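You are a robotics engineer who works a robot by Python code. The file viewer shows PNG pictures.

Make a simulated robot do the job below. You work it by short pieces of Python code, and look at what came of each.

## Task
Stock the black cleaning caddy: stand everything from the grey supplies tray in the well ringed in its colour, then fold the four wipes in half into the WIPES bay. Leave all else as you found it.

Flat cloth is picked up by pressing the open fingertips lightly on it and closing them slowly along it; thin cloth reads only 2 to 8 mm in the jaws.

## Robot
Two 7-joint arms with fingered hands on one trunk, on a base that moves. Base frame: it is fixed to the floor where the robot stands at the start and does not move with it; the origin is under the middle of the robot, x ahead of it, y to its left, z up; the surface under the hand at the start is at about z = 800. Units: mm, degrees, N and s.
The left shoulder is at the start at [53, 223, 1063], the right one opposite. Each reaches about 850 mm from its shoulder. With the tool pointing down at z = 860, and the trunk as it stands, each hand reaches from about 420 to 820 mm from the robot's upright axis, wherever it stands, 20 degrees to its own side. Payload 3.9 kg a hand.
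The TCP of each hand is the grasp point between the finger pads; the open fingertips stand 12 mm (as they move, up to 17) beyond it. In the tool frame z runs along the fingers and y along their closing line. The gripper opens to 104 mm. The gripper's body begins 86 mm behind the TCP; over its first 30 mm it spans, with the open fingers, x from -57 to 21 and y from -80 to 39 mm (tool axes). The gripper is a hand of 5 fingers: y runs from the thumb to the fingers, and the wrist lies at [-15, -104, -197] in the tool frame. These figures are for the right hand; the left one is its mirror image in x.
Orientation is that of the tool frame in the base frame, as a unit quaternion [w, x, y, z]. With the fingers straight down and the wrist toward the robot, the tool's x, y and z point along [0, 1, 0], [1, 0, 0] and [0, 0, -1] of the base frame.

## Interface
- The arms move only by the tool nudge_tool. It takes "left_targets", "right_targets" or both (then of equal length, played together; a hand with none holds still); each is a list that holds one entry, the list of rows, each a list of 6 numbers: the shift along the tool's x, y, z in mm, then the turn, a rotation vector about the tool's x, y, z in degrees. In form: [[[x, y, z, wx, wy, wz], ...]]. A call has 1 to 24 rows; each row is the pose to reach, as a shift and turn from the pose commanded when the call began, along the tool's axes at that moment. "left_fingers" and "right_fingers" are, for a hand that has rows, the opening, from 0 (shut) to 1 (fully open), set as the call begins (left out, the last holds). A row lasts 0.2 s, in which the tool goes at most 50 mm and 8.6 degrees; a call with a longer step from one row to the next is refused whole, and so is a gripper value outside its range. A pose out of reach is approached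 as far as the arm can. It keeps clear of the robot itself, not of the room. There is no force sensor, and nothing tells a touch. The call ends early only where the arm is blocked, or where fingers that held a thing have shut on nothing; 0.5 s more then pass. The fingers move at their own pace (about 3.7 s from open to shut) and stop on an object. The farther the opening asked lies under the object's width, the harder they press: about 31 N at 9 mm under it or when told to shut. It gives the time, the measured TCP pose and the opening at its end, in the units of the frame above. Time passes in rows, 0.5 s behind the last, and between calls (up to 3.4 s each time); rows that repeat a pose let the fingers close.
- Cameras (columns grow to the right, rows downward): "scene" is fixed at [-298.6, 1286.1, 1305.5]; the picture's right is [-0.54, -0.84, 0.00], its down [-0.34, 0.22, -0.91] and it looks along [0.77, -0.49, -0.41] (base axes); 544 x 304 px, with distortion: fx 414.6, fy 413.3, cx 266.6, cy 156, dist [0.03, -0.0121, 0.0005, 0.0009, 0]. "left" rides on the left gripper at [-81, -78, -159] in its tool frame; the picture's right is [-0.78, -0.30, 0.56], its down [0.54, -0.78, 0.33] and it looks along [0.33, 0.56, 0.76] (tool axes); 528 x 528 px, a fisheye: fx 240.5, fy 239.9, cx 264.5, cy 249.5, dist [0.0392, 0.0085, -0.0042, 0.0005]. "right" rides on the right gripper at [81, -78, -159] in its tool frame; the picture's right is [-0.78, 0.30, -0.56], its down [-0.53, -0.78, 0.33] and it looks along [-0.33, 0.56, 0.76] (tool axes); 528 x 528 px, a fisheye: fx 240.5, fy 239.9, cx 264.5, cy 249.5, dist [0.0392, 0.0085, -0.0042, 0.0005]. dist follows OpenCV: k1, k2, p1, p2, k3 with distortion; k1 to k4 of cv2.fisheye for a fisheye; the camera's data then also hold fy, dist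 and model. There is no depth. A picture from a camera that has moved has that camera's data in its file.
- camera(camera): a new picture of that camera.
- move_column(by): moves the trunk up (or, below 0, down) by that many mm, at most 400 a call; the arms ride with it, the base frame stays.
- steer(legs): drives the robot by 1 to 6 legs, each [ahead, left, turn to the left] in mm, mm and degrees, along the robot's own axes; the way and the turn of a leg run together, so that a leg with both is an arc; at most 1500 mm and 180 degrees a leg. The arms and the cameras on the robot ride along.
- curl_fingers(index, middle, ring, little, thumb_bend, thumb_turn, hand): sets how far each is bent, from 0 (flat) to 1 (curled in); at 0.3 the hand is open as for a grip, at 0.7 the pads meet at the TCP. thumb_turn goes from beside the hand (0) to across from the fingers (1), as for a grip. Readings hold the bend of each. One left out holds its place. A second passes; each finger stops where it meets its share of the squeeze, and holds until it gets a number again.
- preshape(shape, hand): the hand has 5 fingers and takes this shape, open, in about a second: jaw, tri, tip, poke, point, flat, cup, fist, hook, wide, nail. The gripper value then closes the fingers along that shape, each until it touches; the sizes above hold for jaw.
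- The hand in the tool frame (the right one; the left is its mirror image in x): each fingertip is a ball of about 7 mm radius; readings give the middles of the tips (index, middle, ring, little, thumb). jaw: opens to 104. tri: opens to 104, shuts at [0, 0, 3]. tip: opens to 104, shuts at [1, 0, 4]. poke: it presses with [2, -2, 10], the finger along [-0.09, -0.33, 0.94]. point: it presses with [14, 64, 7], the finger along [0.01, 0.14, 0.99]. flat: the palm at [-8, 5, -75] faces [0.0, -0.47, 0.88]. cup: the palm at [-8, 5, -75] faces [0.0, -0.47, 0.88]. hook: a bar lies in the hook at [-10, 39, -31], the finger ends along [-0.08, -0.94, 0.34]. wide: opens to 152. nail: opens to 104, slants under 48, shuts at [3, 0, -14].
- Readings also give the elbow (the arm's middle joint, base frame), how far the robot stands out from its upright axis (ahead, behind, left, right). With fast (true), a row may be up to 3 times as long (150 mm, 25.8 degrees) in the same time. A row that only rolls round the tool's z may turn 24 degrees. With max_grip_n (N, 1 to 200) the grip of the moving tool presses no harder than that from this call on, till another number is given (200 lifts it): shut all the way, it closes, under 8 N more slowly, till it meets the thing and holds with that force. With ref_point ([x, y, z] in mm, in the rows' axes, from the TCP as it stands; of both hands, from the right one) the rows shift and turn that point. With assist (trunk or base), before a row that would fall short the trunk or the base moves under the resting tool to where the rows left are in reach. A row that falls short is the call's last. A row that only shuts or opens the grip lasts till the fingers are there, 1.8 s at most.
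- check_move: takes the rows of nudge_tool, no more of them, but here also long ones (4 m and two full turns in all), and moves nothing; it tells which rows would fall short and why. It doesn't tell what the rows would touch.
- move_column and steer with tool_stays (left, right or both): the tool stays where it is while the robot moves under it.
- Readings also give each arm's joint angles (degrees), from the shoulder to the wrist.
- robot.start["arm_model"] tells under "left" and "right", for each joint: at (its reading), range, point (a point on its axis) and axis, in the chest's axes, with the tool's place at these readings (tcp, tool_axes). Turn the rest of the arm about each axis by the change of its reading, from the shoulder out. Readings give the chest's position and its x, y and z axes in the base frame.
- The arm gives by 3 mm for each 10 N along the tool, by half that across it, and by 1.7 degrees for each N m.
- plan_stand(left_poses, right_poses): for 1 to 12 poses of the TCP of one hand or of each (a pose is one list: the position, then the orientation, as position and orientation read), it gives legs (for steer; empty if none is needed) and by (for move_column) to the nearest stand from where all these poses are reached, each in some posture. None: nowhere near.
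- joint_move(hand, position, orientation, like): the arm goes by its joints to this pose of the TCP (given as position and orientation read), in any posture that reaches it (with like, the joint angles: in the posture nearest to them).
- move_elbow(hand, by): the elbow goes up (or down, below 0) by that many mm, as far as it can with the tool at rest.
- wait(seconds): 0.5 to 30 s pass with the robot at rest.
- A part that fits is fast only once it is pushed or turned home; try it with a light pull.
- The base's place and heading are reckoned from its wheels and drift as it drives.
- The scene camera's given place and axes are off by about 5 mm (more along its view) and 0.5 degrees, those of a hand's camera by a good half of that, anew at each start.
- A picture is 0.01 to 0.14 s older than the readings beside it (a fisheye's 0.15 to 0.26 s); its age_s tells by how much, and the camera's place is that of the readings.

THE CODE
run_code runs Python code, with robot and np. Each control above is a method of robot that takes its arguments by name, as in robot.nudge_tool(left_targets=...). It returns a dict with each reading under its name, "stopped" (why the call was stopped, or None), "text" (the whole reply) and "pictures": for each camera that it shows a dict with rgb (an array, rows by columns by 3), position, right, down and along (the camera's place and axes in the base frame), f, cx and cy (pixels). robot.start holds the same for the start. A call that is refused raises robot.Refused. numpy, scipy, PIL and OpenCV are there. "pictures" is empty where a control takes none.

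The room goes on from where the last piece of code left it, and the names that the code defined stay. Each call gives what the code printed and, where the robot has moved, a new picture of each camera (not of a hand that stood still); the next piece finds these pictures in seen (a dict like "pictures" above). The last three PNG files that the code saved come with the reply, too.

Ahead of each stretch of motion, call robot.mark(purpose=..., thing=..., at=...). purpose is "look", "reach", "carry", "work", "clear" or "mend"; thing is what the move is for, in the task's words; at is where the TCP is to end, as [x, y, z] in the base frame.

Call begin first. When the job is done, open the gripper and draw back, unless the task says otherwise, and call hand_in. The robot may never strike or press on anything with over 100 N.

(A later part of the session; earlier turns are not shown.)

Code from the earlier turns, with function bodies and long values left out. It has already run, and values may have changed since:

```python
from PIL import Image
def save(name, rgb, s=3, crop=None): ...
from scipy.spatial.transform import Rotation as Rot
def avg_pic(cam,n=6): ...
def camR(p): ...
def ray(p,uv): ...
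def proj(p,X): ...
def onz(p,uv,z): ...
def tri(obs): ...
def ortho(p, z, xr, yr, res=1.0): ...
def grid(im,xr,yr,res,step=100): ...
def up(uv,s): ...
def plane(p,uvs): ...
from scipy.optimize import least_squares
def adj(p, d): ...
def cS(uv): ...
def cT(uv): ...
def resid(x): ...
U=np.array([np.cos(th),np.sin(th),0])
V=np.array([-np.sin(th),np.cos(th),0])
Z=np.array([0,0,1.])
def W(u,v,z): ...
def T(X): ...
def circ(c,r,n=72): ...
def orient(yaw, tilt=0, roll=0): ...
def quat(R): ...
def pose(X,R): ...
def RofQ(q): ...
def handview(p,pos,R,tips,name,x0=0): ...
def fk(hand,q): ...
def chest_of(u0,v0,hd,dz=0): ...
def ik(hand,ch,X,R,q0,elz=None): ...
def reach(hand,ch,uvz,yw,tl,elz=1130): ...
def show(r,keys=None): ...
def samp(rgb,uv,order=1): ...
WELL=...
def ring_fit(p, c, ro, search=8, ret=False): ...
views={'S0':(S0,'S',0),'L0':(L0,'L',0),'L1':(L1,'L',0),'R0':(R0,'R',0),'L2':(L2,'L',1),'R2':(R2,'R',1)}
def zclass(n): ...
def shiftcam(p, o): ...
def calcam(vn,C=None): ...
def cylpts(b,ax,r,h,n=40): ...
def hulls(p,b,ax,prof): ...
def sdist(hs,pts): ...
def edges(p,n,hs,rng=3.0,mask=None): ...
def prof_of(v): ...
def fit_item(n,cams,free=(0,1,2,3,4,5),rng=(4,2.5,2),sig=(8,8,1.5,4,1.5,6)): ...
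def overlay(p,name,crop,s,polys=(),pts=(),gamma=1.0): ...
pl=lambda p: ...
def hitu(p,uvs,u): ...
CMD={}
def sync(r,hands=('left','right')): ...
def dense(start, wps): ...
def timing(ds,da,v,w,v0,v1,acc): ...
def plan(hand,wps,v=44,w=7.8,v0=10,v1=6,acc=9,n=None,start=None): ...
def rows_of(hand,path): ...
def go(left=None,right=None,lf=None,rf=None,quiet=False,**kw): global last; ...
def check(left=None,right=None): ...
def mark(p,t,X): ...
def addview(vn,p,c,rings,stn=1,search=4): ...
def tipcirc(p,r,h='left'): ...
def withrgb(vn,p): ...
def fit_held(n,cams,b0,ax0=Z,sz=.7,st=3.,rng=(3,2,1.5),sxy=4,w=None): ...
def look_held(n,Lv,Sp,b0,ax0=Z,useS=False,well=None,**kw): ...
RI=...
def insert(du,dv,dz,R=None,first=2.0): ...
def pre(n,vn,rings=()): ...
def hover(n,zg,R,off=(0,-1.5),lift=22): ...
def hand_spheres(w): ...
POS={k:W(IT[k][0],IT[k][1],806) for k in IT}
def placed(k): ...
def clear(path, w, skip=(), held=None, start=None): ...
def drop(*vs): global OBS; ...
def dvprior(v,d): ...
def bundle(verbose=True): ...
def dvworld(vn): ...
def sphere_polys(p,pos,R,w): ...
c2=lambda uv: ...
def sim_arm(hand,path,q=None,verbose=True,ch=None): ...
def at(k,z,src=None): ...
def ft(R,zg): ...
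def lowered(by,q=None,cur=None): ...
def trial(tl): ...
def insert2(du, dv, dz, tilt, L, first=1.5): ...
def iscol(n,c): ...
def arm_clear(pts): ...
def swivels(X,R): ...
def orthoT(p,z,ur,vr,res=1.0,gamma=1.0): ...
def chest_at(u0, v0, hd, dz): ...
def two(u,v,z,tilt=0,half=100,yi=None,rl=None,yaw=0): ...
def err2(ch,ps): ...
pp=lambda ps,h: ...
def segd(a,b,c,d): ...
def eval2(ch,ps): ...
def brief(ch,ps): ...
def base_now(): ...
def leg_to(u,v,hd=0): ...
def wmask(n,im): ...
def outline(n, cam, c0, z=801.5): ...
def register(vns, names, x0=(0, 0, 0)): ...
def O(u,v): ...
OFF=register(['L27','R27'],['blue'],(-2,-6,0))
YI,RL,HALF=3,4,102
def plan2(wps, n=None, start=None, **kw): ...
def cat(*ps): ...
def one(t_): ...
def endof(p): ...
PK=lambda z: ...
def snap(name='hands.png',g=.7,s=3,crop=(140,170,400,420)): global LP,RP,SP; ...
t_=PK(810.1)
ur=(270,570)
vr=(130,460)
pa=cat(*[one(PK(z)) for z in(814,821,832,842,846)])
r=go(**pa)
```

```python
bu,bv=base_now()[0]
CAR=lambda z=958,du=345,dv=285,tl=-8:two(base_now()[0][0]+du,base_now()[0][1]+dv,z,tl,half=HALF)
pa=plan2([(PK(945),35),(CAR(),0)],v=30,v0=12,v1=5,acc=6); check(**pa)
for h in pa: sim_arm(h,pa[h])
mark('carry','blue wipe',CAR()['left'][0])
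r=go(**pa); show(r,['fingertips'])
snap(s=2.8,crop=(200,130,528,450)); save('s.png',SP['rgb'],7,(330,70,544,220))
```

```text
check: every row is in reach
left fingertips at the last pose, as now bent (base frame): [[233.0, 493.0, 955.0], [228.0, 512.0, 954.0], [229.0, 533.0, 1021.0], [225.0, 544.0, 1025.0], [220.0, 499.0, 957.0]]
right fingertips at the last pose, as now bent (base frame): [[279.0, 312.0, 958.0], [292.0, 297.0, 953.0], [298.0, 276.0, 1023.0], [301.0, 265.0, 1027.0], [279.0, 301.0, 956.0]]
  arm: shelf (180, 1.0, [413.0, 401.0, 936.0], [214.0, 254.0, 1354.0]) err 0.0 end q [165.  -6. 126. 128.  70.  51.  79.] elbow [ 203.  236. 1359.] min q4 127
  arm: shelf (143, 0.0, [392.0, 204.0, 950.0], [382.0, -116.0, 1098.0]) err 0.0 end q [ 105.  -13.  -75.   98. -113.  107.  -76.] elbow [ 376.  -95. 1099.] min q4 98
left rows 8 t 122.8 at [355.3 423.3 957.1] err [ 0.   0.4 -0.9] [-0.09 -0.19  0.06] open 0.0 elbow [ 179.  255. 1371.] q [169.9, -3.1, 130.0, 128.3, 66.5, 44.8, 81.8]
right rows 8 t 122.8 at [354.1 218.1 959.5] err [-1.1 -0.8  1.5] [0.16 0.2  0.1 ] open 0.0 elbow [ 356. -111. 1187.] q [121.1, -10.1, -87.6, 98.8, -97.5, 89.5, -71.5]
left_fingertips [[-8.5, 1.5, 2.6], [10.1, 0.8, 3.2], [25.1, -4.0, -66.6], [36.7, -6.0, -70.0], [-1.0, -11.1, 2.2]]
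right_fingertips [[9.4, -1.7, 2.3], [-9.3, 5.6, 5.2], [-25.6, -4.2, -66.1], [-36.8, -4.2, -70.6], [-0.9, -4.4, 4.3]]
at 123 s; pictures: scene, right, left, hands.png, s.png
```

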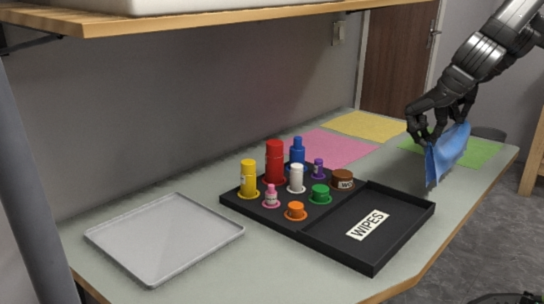

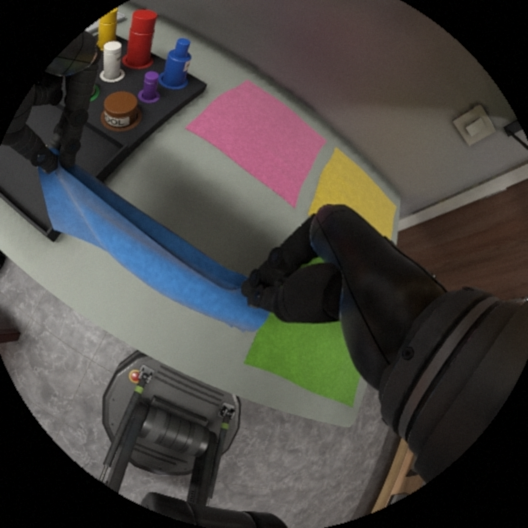

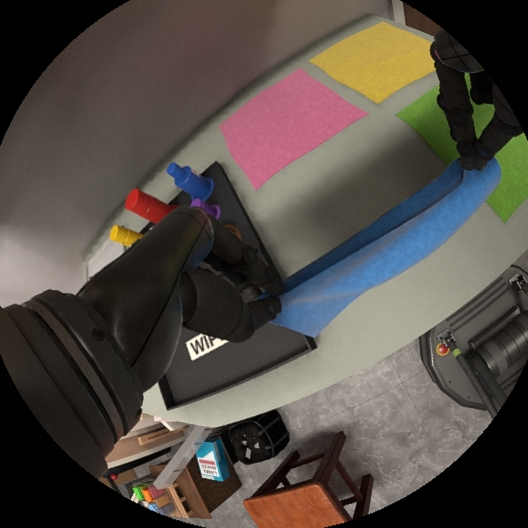

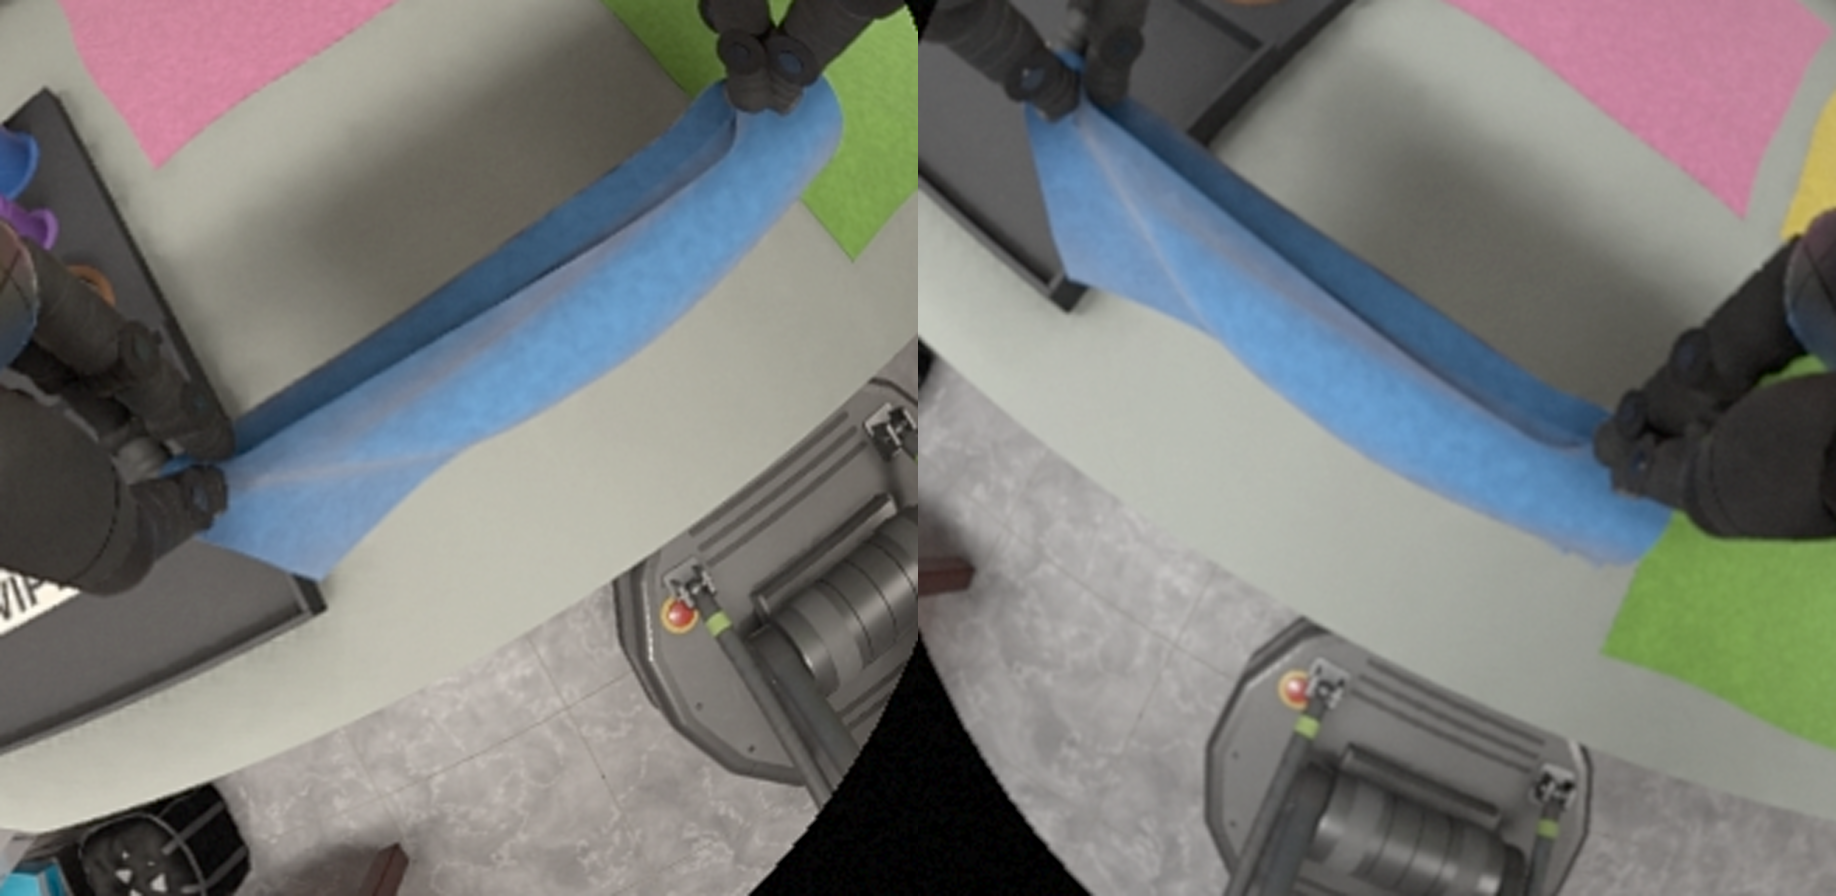

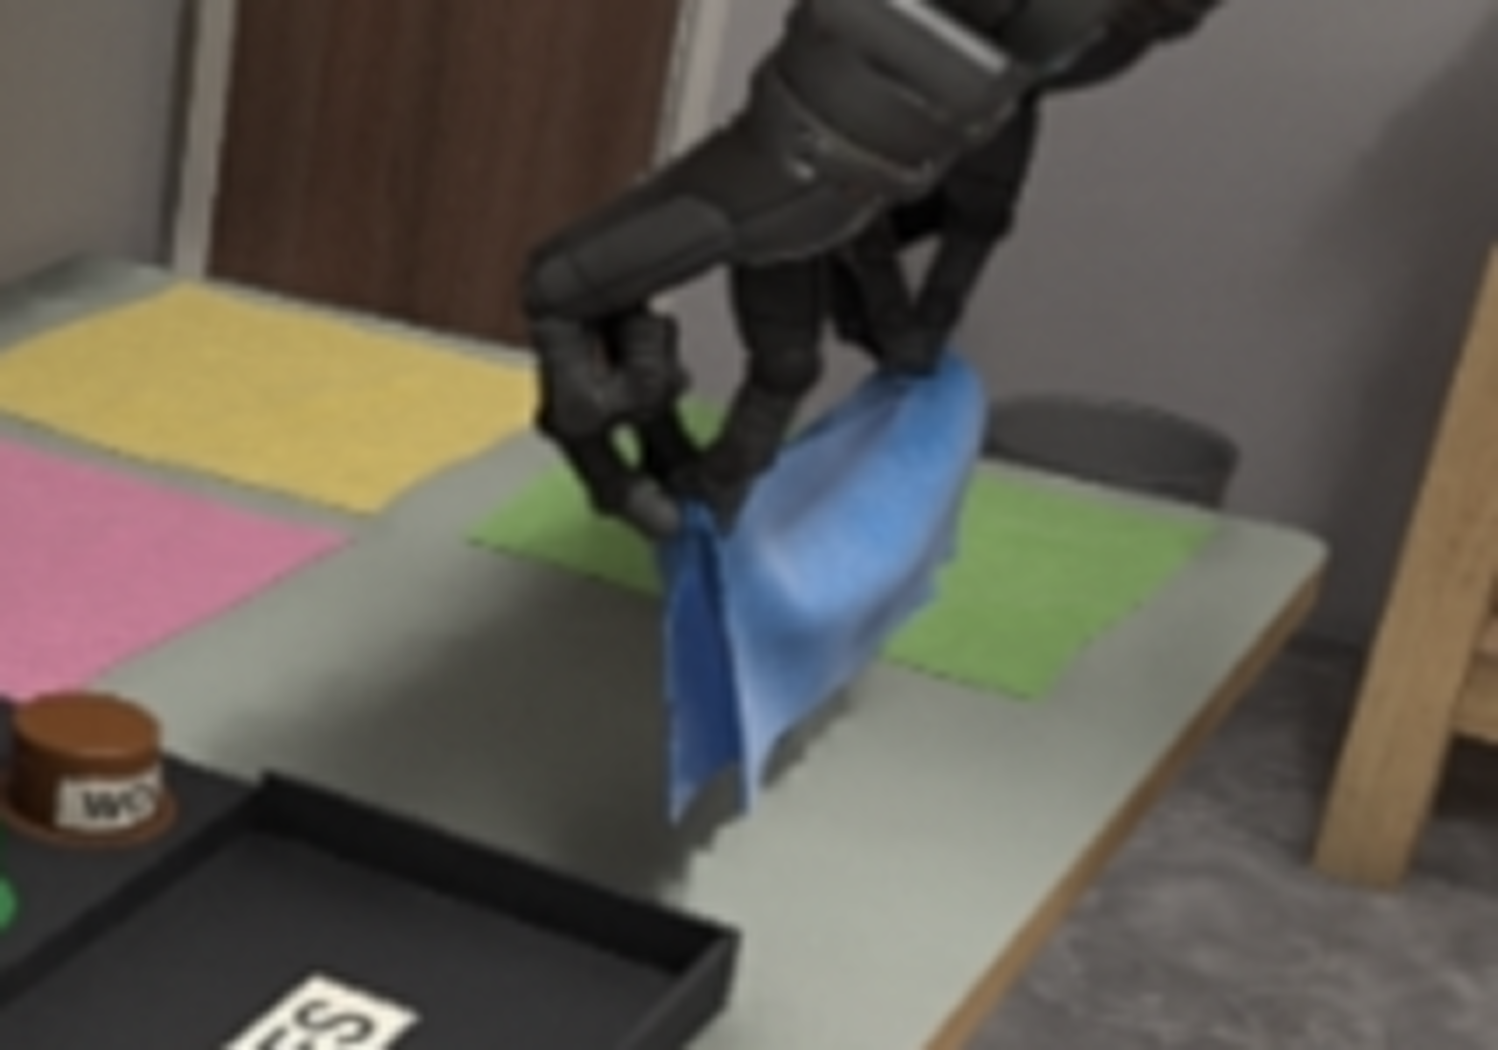

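```python
def hitv(p,uvs,v):
    d=ray(p,uvs); t=(v-p['position']@V)/(d@V); return T(p['position']+d*t[:,None])
cS0=calcam('S0'); hem=hitv(cS0,up([(675,825),(748,815),(700,505)],7)+[330,70],453); print(hem.round(0))
ur=(-900,300); vr=(-300,1200); views['La']=(LP,'L',2)
Image.fromarray(grid(orthoT(calcam('La'),0,ur,vr,1.5,.7),ur,vr,1.5,100)).save('floor.png')
if hem[:2,2].min()>833:
    mark('carry','blue wipe',W(427,706,825))
    r=robot.steer(legs=[leg_to(5,322)]); last=r; print(r['stopped'],base_now(),T(r['left_position']),T(r['right_position'])); sync(last)
    snap(s=2.8,crop=(100,130,428,450))
```

```text
[[330. 453. 854.]
 [309. 453. 866.]
 [341. 453. 965.]]
None (array([ -0.47983701, 327.95001106]), np.float64(-1.7763568394002505e-15)) [344.97559932 719.47011465 957.2       ] [344.10416505 513.91464622 959.4       ]
at 126 s; pictures: scene, right, left, floor.png, hands.png
```

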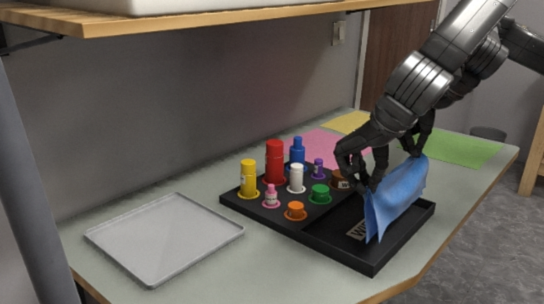

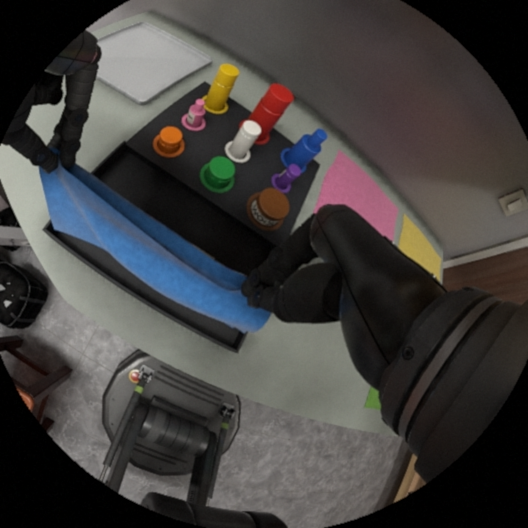

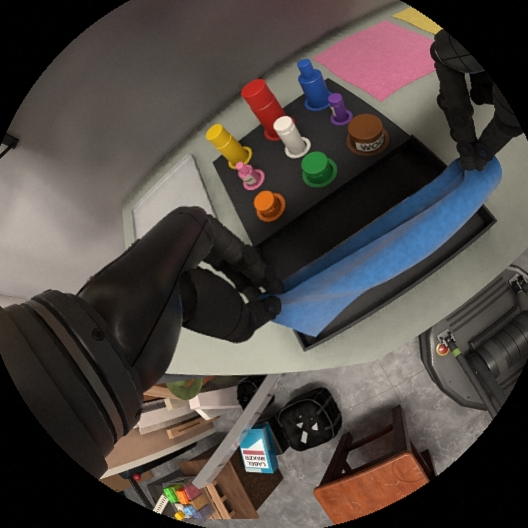

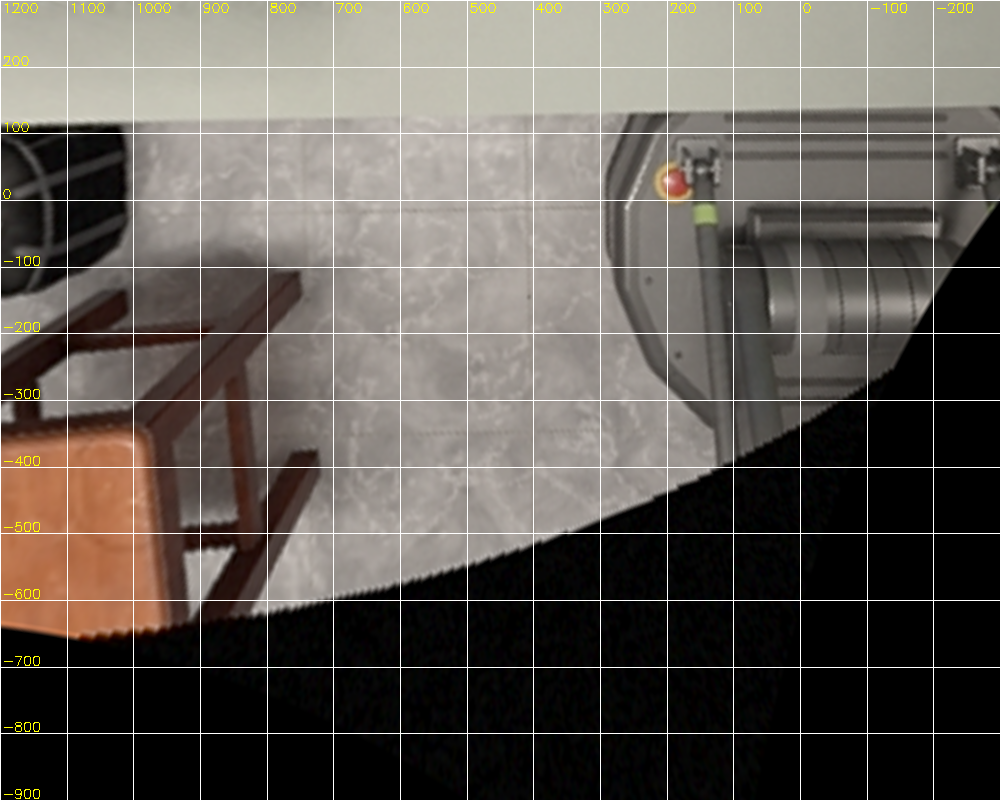

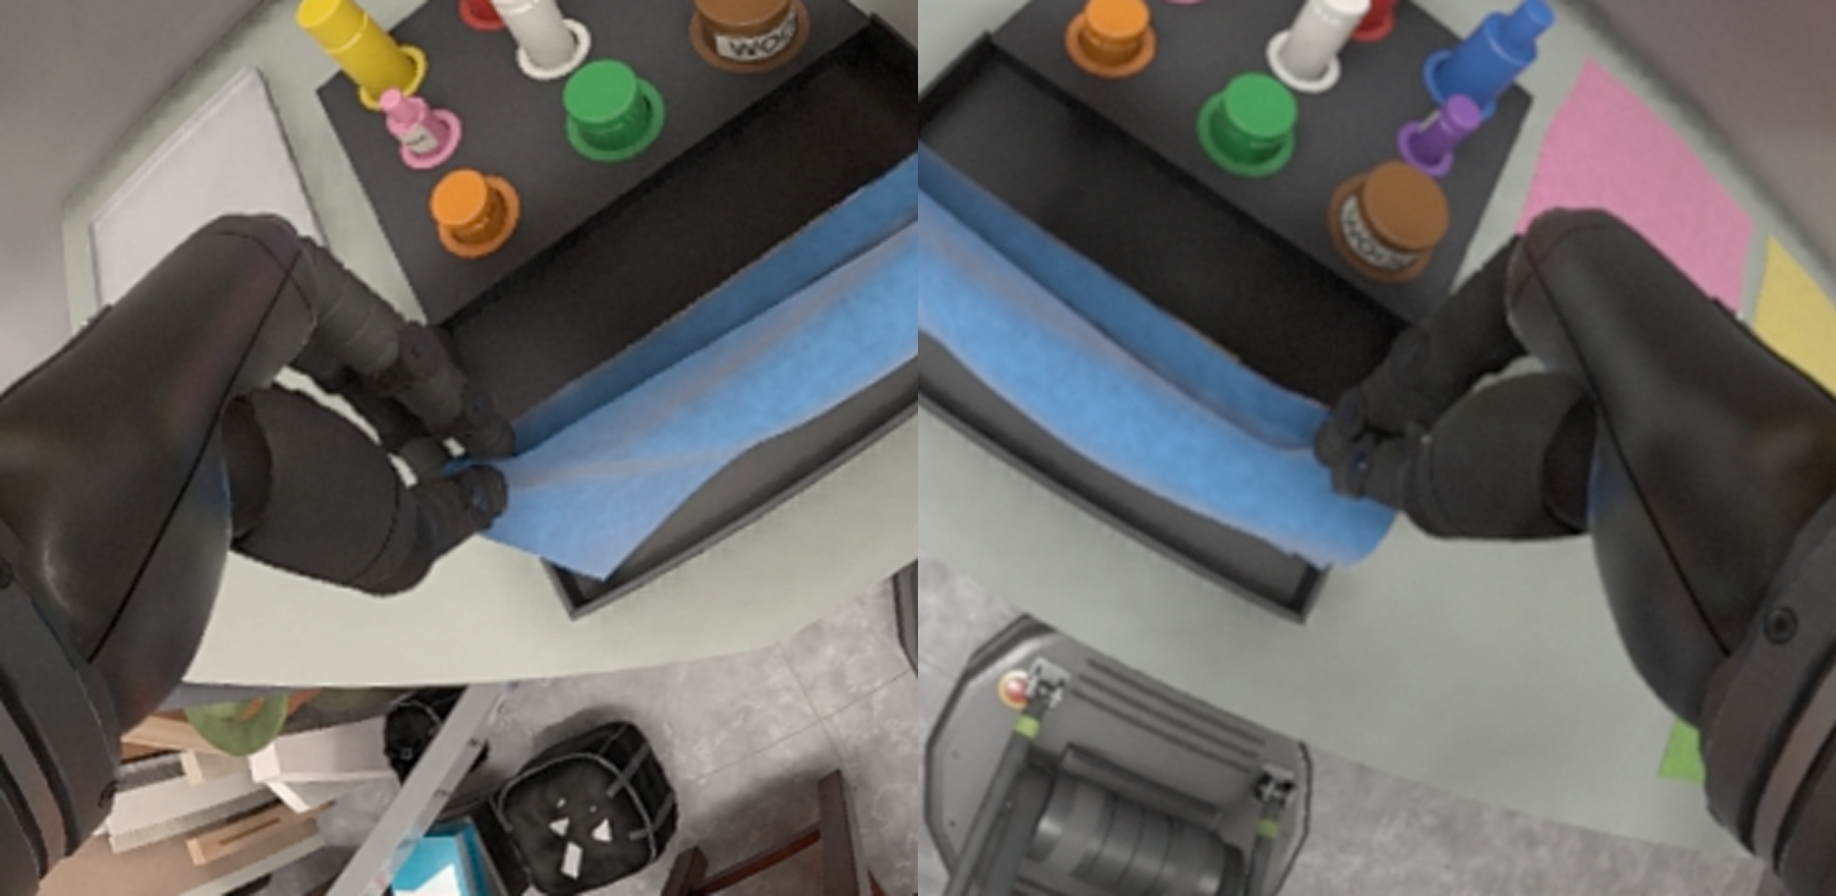

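```python
def caddy_off(cams,x0=(0,0,0),names=('orange','green','brown','white','pink','purple')):
    global OFF
    OFF=np.array(x0,float)
    def ringpts(p,n,dr):
        w=T(WELL[n]); c=W(*O(w[0],w[1]),w[2]); d=T(p['position']-c); a=np.arctan2(d[1],d[0])+np.radians(np.linspace(-75,75,21)); e=np.cos(a)[:,None]*U+np.sin(a)[:,None]*V
        return c+e[:,None]*(RI[n]+7+dr)[None,:,None],e
    def val(p,X): return samp(p['rgb'],proj(p,X.reshape(-1,3))).max(-1).reshape(X.shape[:-1])
    best=[]
    for du in np.arange(-14,15,2.):
        for dv in np.arange(-24,25,2.):
            OFF=np.array(x0)+[du,dv,0]; sc=0
            for p in cams:
                for n in names[:4]:
                    v=np.minimum(val(p,ringpts(p,n,np.array([-3.5,2.5]))[0]),140); sc+=(v[:,0]-v[:,1]).mean()
            best.append((sc,du,dv))
    OFF=np.array(x0)+[*max(best)[1:],0.]
    for it in range(3):
        A=[];y=[]; dr=np.arange(-3.5,3.6,.25)
        for p in cams:
            for n in names:
                X,e=ringpts(p,n,dr); v=val(p,X); ok=(v[:,0]>v[:,-1]*1.5)&(v[:,-1]<85); f=np.clip((v-v[:,-1:])/(v[:,:1]-v[:,-1:]+1e-6),0,1); d=dr[0]+np.trapezoid(f,dr,axis=1); w=T(WELL[n])
                for ei,di in zip(T(e)[ok],d[ok]): A.append([ei[0],ei[1],np.radians(1)*(-(w[1]-300)*ei[0]+(w[0]-450)*ei[1])]); y.append(di)
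        A=np.array(A);y=np.array(y); s=least_squares(lambda x:A@x-y,[0,0,0],loss='cauchy',f_scale=.4); OFF=OFF+s.x
    print('caddy',OFF.round(2),'n',len(y),'med',np.median(np.abs(s.fun)).round(2),'bay centre',O(388,609).round(1)); return OFF
BAY=np.array([(302,754),(471,756),(473.5,466),(305,463.5)])
def baypoly(p,z,off=True):
    c=np.array([O(*b) if off else b for b in BAY]); P=np.vstack([np.linspace(c[i],c[(i+1)%4],12) for i in range(4)]); return proj(p,P[:,:1]*U+P[:,1:]*V+z*Z)
def cams_now():
    views['La']=(LP,'L',2); views['Ra']=(RP,'R',2); return calcam('La'),calcam('Ra'),withrgb('S0',SP)
snap(); cl,cr,cs=cams_now(); caddy_off([cl]); caddy_off([cr]); caddy_off([cl,cr])
Image.fromarray(np.hstack([overlay(cl,None,(210,100,510,380),3,[baypoly(cl,829)],[],.5),overlay(cr,None,(20,100,320,380),3,[baypoly(cr,829)],[],.5)])).save('hands.png')
overlay(cs,'s.png',(290,130,460,290),7,[baypoly(cs,829,False)],[],.7);
```

```text
caddy [-2.27 -0.29  0.04] n 119 med 0.14 bay centre [385.5 608.7]
caddy [-3.19  1.47  0.1 ] n 117 med 0.11 bay centre [384.3 610.4]
caddy [-2.4  -0.04  0.04] n 237 med 0.37 bay centre [385.4 608.9]
at 126 s; pictures: hands.png, s.png
```

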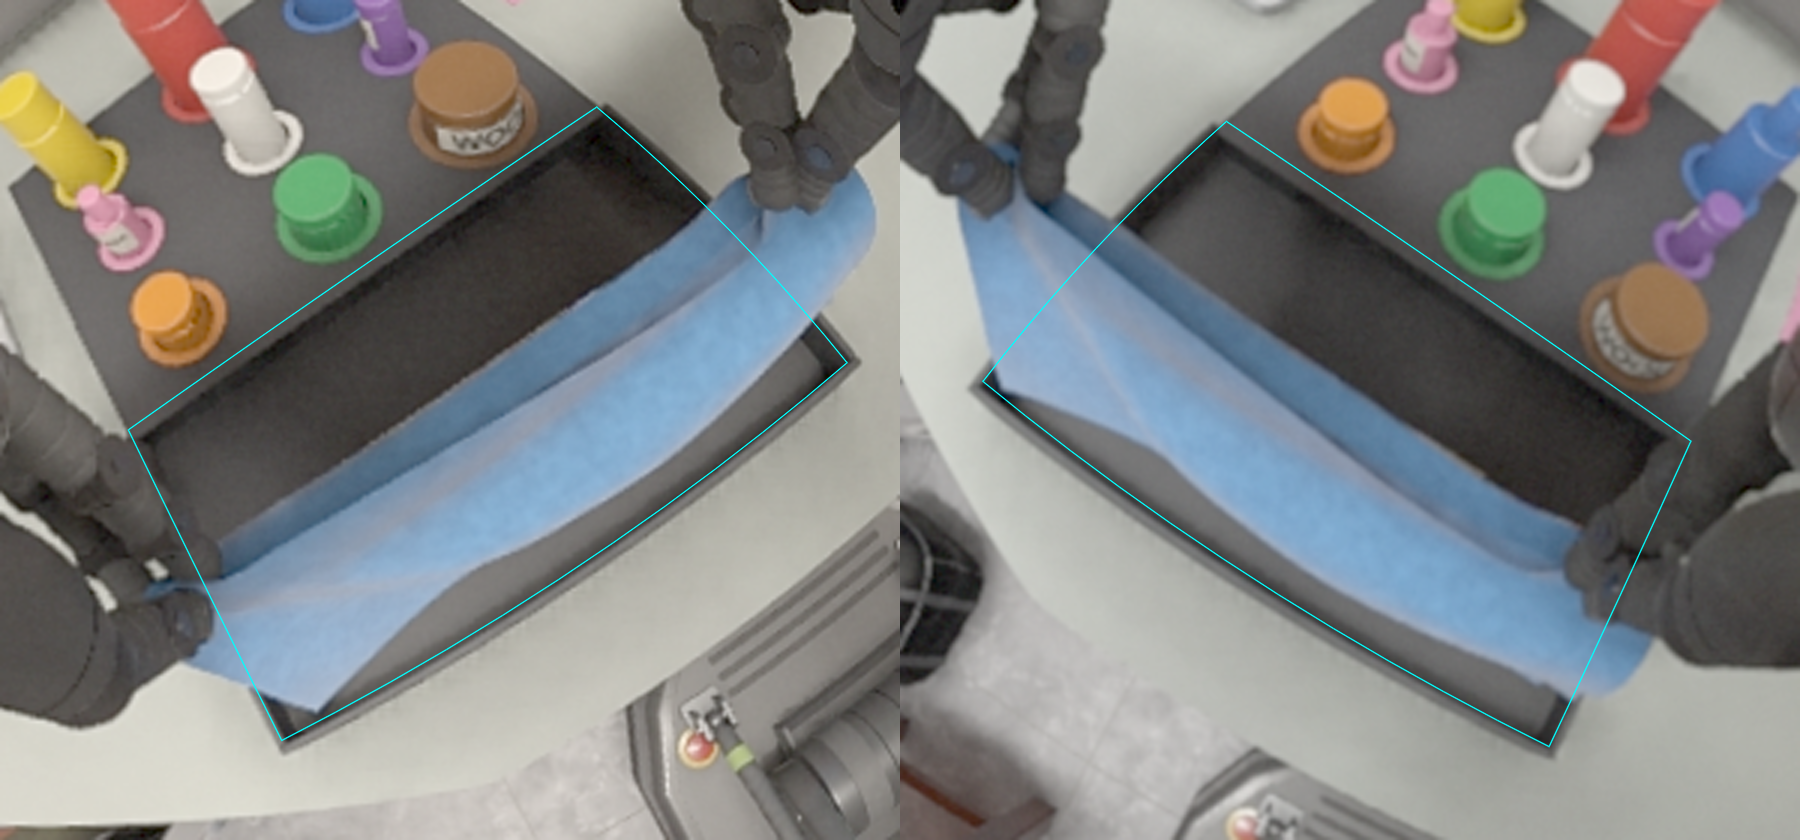

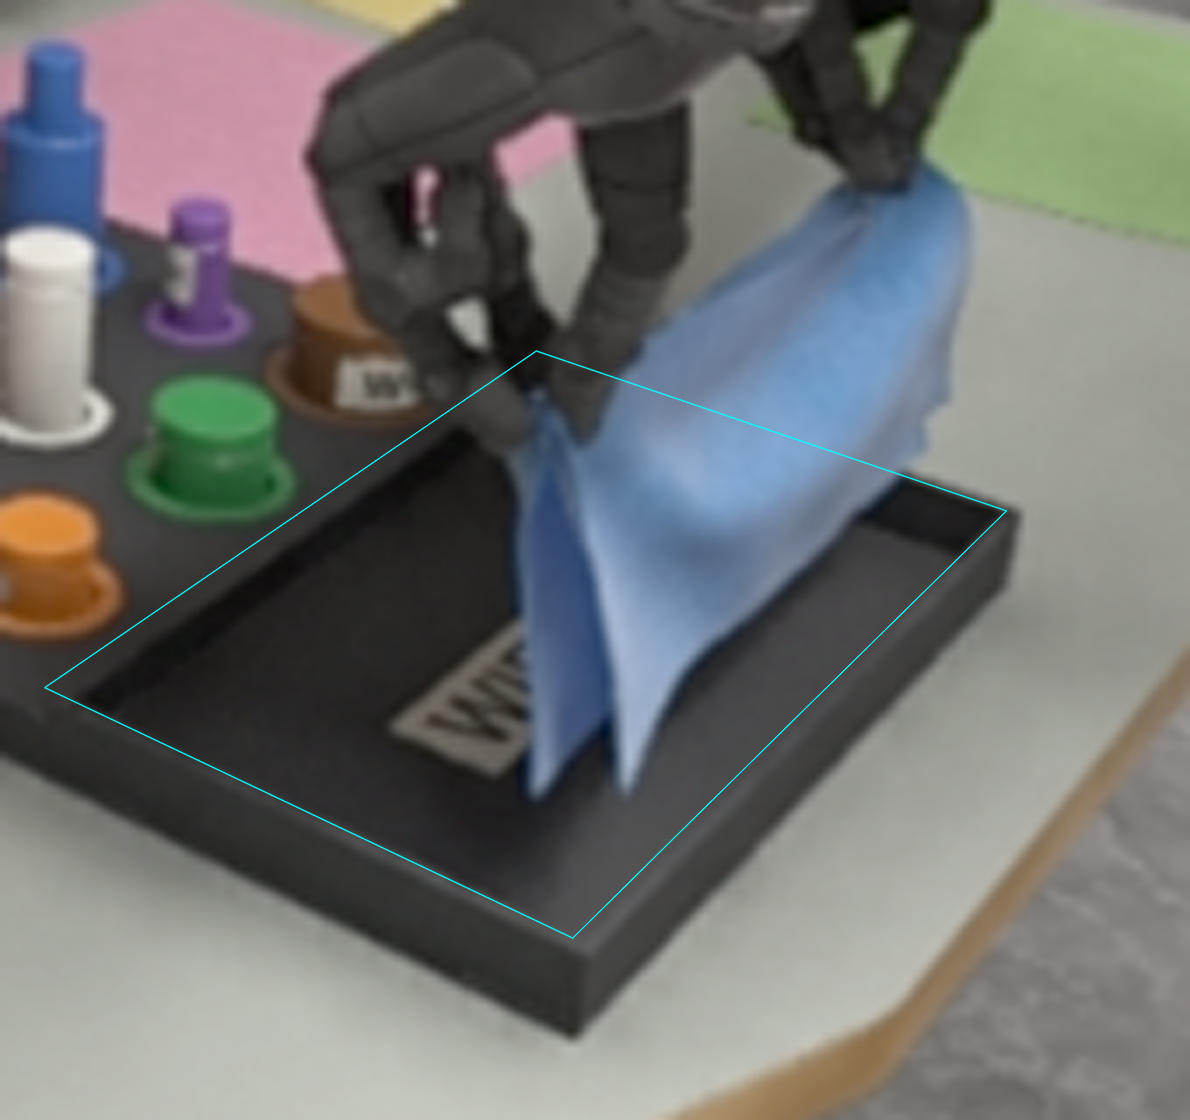

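```python
def odo_scene(p):
    # the scene camera, moved into the present odometry frame
    q=dict(p); Rz=Rot.from_euler('z',OFF[2],degrees=True); t_=T(p['position']); q['position']=W(*O(t_[0],t_[1]),t_[2])
    for k in('right','down','along'): q[k]=Rz.apply(p[k])
    return q
so=odo_scene(cs)
X,res=tri([(cl,up((318,710),3)+[210,100]),(cr,up((103,388),3)+[20,100]),(so,up((626,798),7)+[290,130])]); print(T(X).round(0),np.round(res,1))
print(hitv(so,up([(537,800)],7)+[290,130],T(X)[1]).round(0),hitv(so,up([(945,402),(925,452)],7)+[290,130],487).round(0))
vb=O(388,609)[1]+7.5; ub=O(388,609)[0]; ywb=OFF[2]+.5
LY=lambda du,z,tl:two(ub+du,vb,z,tl,half=HALF,yaw=-0+ywb*0)
pa=plan2([(LY(-66,940,-10),12),(LY(-42,921,-8),15),(LY(5,880,0),30),(LY(36,843,7),15),(LY(46,826,10),0)],v=20,v0=8,v1=4,acc=5); check(**pa); print(len(pa['left']))
for h in pa: sim_arm(h,pa[h])
def clearR(path,w,start=None):
    global hand_spheres
    hs=hand_spheres; hand_spheres=lambda w:hs(w)*[-1,1,1,1]
    try: clear(path,w,start=start or CMD['right'])
    finally: hand_spheres=hs
POSW=dict(POS)
def pos_to_odo():
    for k,b in POSW.items(): t_=T(b); POS[k]=W(*O(t_[0],t_[1]),t_[2])
pos_to_odo(); clear(pa['left'],25); clearR(pa['right'],25)
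```

```text
[302. 727. 857.] [1.5 1.3 0.4]
[[326. 727. 844.]] [[320. 487. 872.]
 [323. 487. 852.]]
check: every row is in reach
left fingertips at the last pose, as now bent (base frame): [[230.0, 799.0, 824.0], [225.0, 817.0, 823.0], [205.0, 832.0, 889.0], [200.0, 844.0, 892.0], [216.0, 804.0, 822.0]]
right fingertips at the last pose, as now bent (base frame): [[276.0, 619.0, 824.0], [290.0, 604.0, 822.0], [275.0, 578.0, 889.0], [277.0, 566.0, 892.0], [277.0, 608.0, 821.0]]
12
  arm: shelf (196, 0.0, [431.0, 718.0, 826.0], [277.0, 646.0, 1283.0]) err 0.0 end q [146.  14. 144. 126. 123.  52.  28.] elbow [ 277.  646. 1283.] min q4 126
  arm: shelf (131, 0.0, [347.0, 514.0, 918.0], [353.0, 192.0, 1167.0]) err 0.0 end q [ 112.  -15. -111.   96. -126.   80.  -60.] elbow [ 358.  212. 1127.] min q4 96
clearance {'orange': 26}
clearance {'brown': 14}
at 126 s; pictures: scene
```

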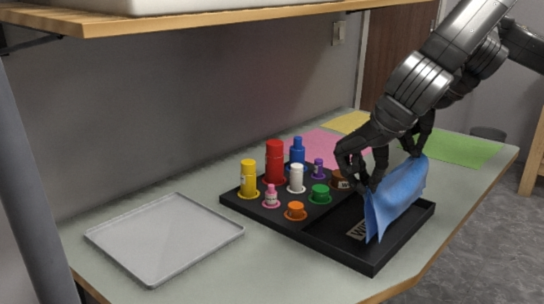

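```python
pa=plan2([(LY(-38,927,-8),14),(LY(6,880,-2),30),(LY(36,843,6),15),(LY(46,826,9),0)],v=20,v0=8,v1=4,acc=5); check(**pa)
mark('carry','blue wipe',pa['left'][-1][0])
r=go(**pa); show(r,['fingertips'])
def bayview():
    snap(); cl,cr,cs=cams_now()
    Image.fromarray(np.hstack([overlay(cl,None,(200,100,528,470),2.6,[baypoly(cl,829)],[],.6),overlay(cr,None,(0,100,328,470),2.6,[baypoly(cr,829)],[],.6)])).save('hands.png')
    overlay(cs,'s.png',(290,140,450,285),7,[],[],.7)
bayview()
```

```text
check: every row is in reach
left fingertips at the last pose, as now bent (base frame): [[230.0, 799.0, 824.0], [225.0, 817.0, 823.0], [206.0, 832.0, 889.0], [201.0, 844.0, 892.0], [216.0, 804.0, 823.0]]
right fingertips at the last pose, as now bent (base frame): [[276.0, 619.0, 824.0], [290.0, 604.0, 822.0], [276.0, 578.0, 889.0], [278.0, 566.0, 892.0], [277.0, 608.0, 821.0]]
left rows 11 t 128.7 at [430.5 718.9 826.9] err [-0.9  0.4  0.9] [ 0.01  0.03 -0.09] open 0.0 elbow [ 283.  632. 1283.] q [144.9, 11.5, 142.6, 126.3, 121.8, 52.7, 31.4]
right rows 11 t 128.7 at [431.3 514.5 826.6] err [-0.1  0.1  0.6] [-0.09 -0.08  0.17] open 0.0 elbow [ 371.  187. 1036.] q [93.9, -10.3, -97.0, 96.9, -140.9, 94.1, -73.6]
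left_fingertips [[-8.6, 0.6, 4.0], [8.8, 0.9, 3.3], [25.1, -4.0, -66.6], [36.7, -6.0, -70.0], [-1.0, -11.1, 2.2]]
right_fingertips [[9.4, -1.7, 2.3], [-9.3, 5.6, 5.2], [-25.6, -4.2, -66.1], [-36.8, -4.2, -70.6], [-0.9, -4.4, 4.3]]
at 129 s; pictures: scene, right, left, hands.png, s.png
```

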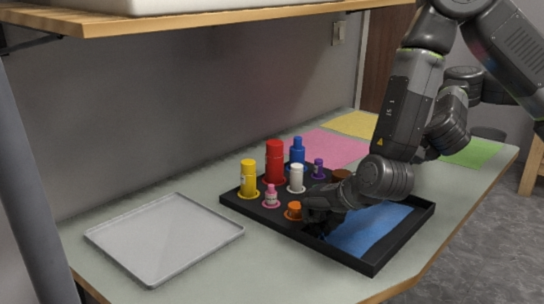

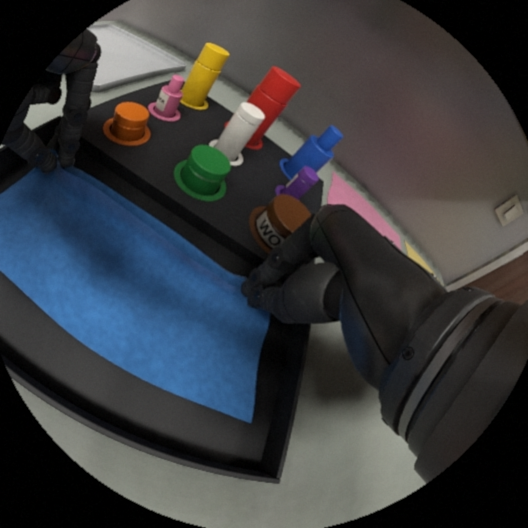

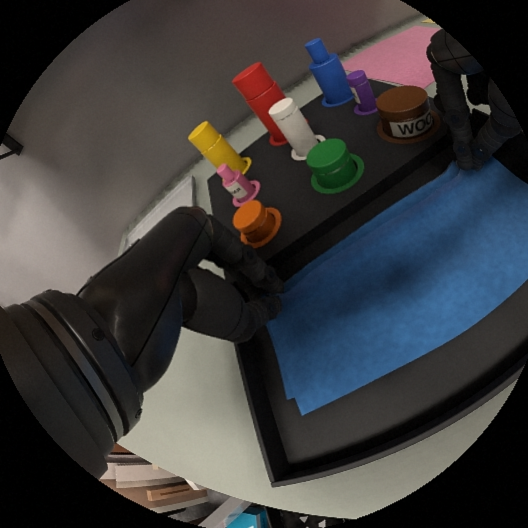

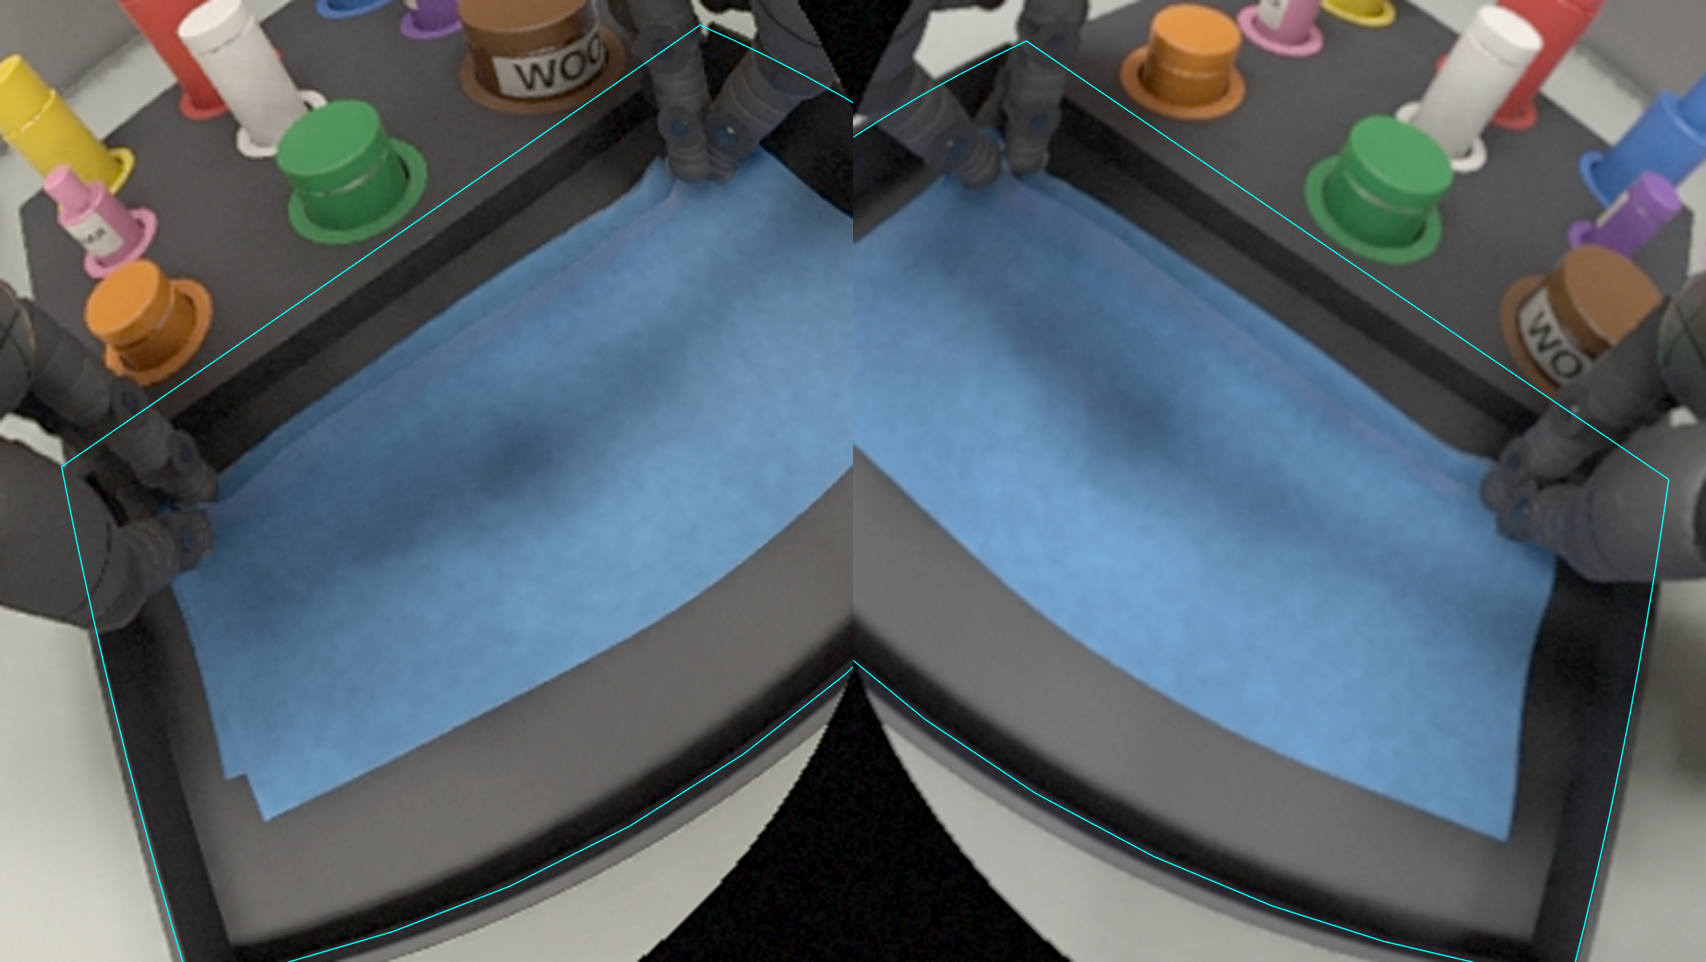

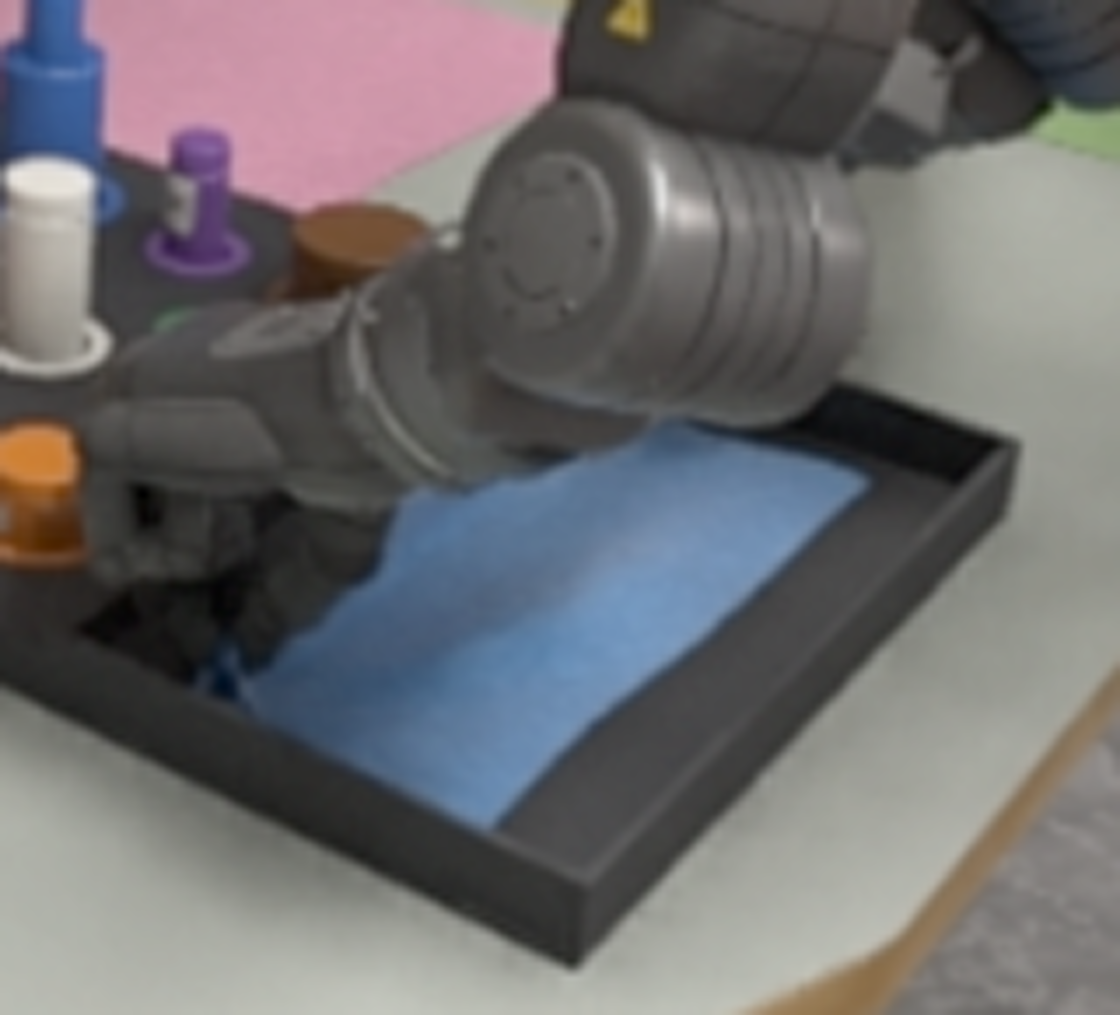

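```python
def bayortho(z=812,name='w0.png'):
    cl,cr,cs=cams_now(); ur=(280,500); vr=(440,780)
    Image.fromarray(np.hstack([grid(orthoT(c_,z,ur,vr,.4,.6),ur,vr,.4,50) for c_ in(cl,cr)])).save(name)
bayortho(811,'w1.png')
pa=cat(one(LY(46,826.3,9)),one(LY(46,827,9)),one(LY(46,828.5,9)),one(LY(45.5,833,9))); pa=cat(pa,plan2([(LY(44,870,6),20),(LY(35,905,2),0)],start=endof(pa),v=25,v0=8,v1=5,acc=6)); check(**pa); clearR(pa['right'][4:],50,start=pa['right'][3])
mark('clear','blue wipe',pa['left'][-1][0])
r=go(**pa,lf=49/102,rf=49/102)
snap(); bayortho(); overlay(cams_now()[2],'s.png',(290,140,450,285),7,[],[],.7);
```

```text
check: every row is in reach
left fingertips at the last pose, as now bent (base frame): [[219.0, 795.0, 902.0], [214.0, 813.0, 902.0], [203.0, 831.0, 969.0], [199.0, 843.0, 972.0], [205.0, 801.0, 903.0]]
right fingertips at the last pose, as now bent (base frame): [[265.0, 616.0, 903.0], [278.0, 601.0, 900.0], [273.0, 578.0, 969.0], [275.0, 566.0, 972.0], [265.0, 605.0, 901.0]]
clearance {'brown': 10}
left rows 10 t 132.1 at [420.8 719.3 904.8] err [ 0.4  0.8 -0.2] [ 0.13 -0.09  0.04] open 50.5 elbow [ 225.  588. 1340.] q [158.8, 3.7, 138.2, 125.1, 96.6, 42.3, 58.2]
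right rows 10 t 132.1 at [420.9 514.5 904.9] err [ 0.5  0.1 -0.1] [-0.06  0.02  0.21] open 50.2 elbow [ 372.  181. 1096.] q [104.1, -9.4, -88.5, 95.9, -123.8, 94.8, -77.9]
at 132 s; pictures: scene, right, left, hands.png, w0.png, s.png
```

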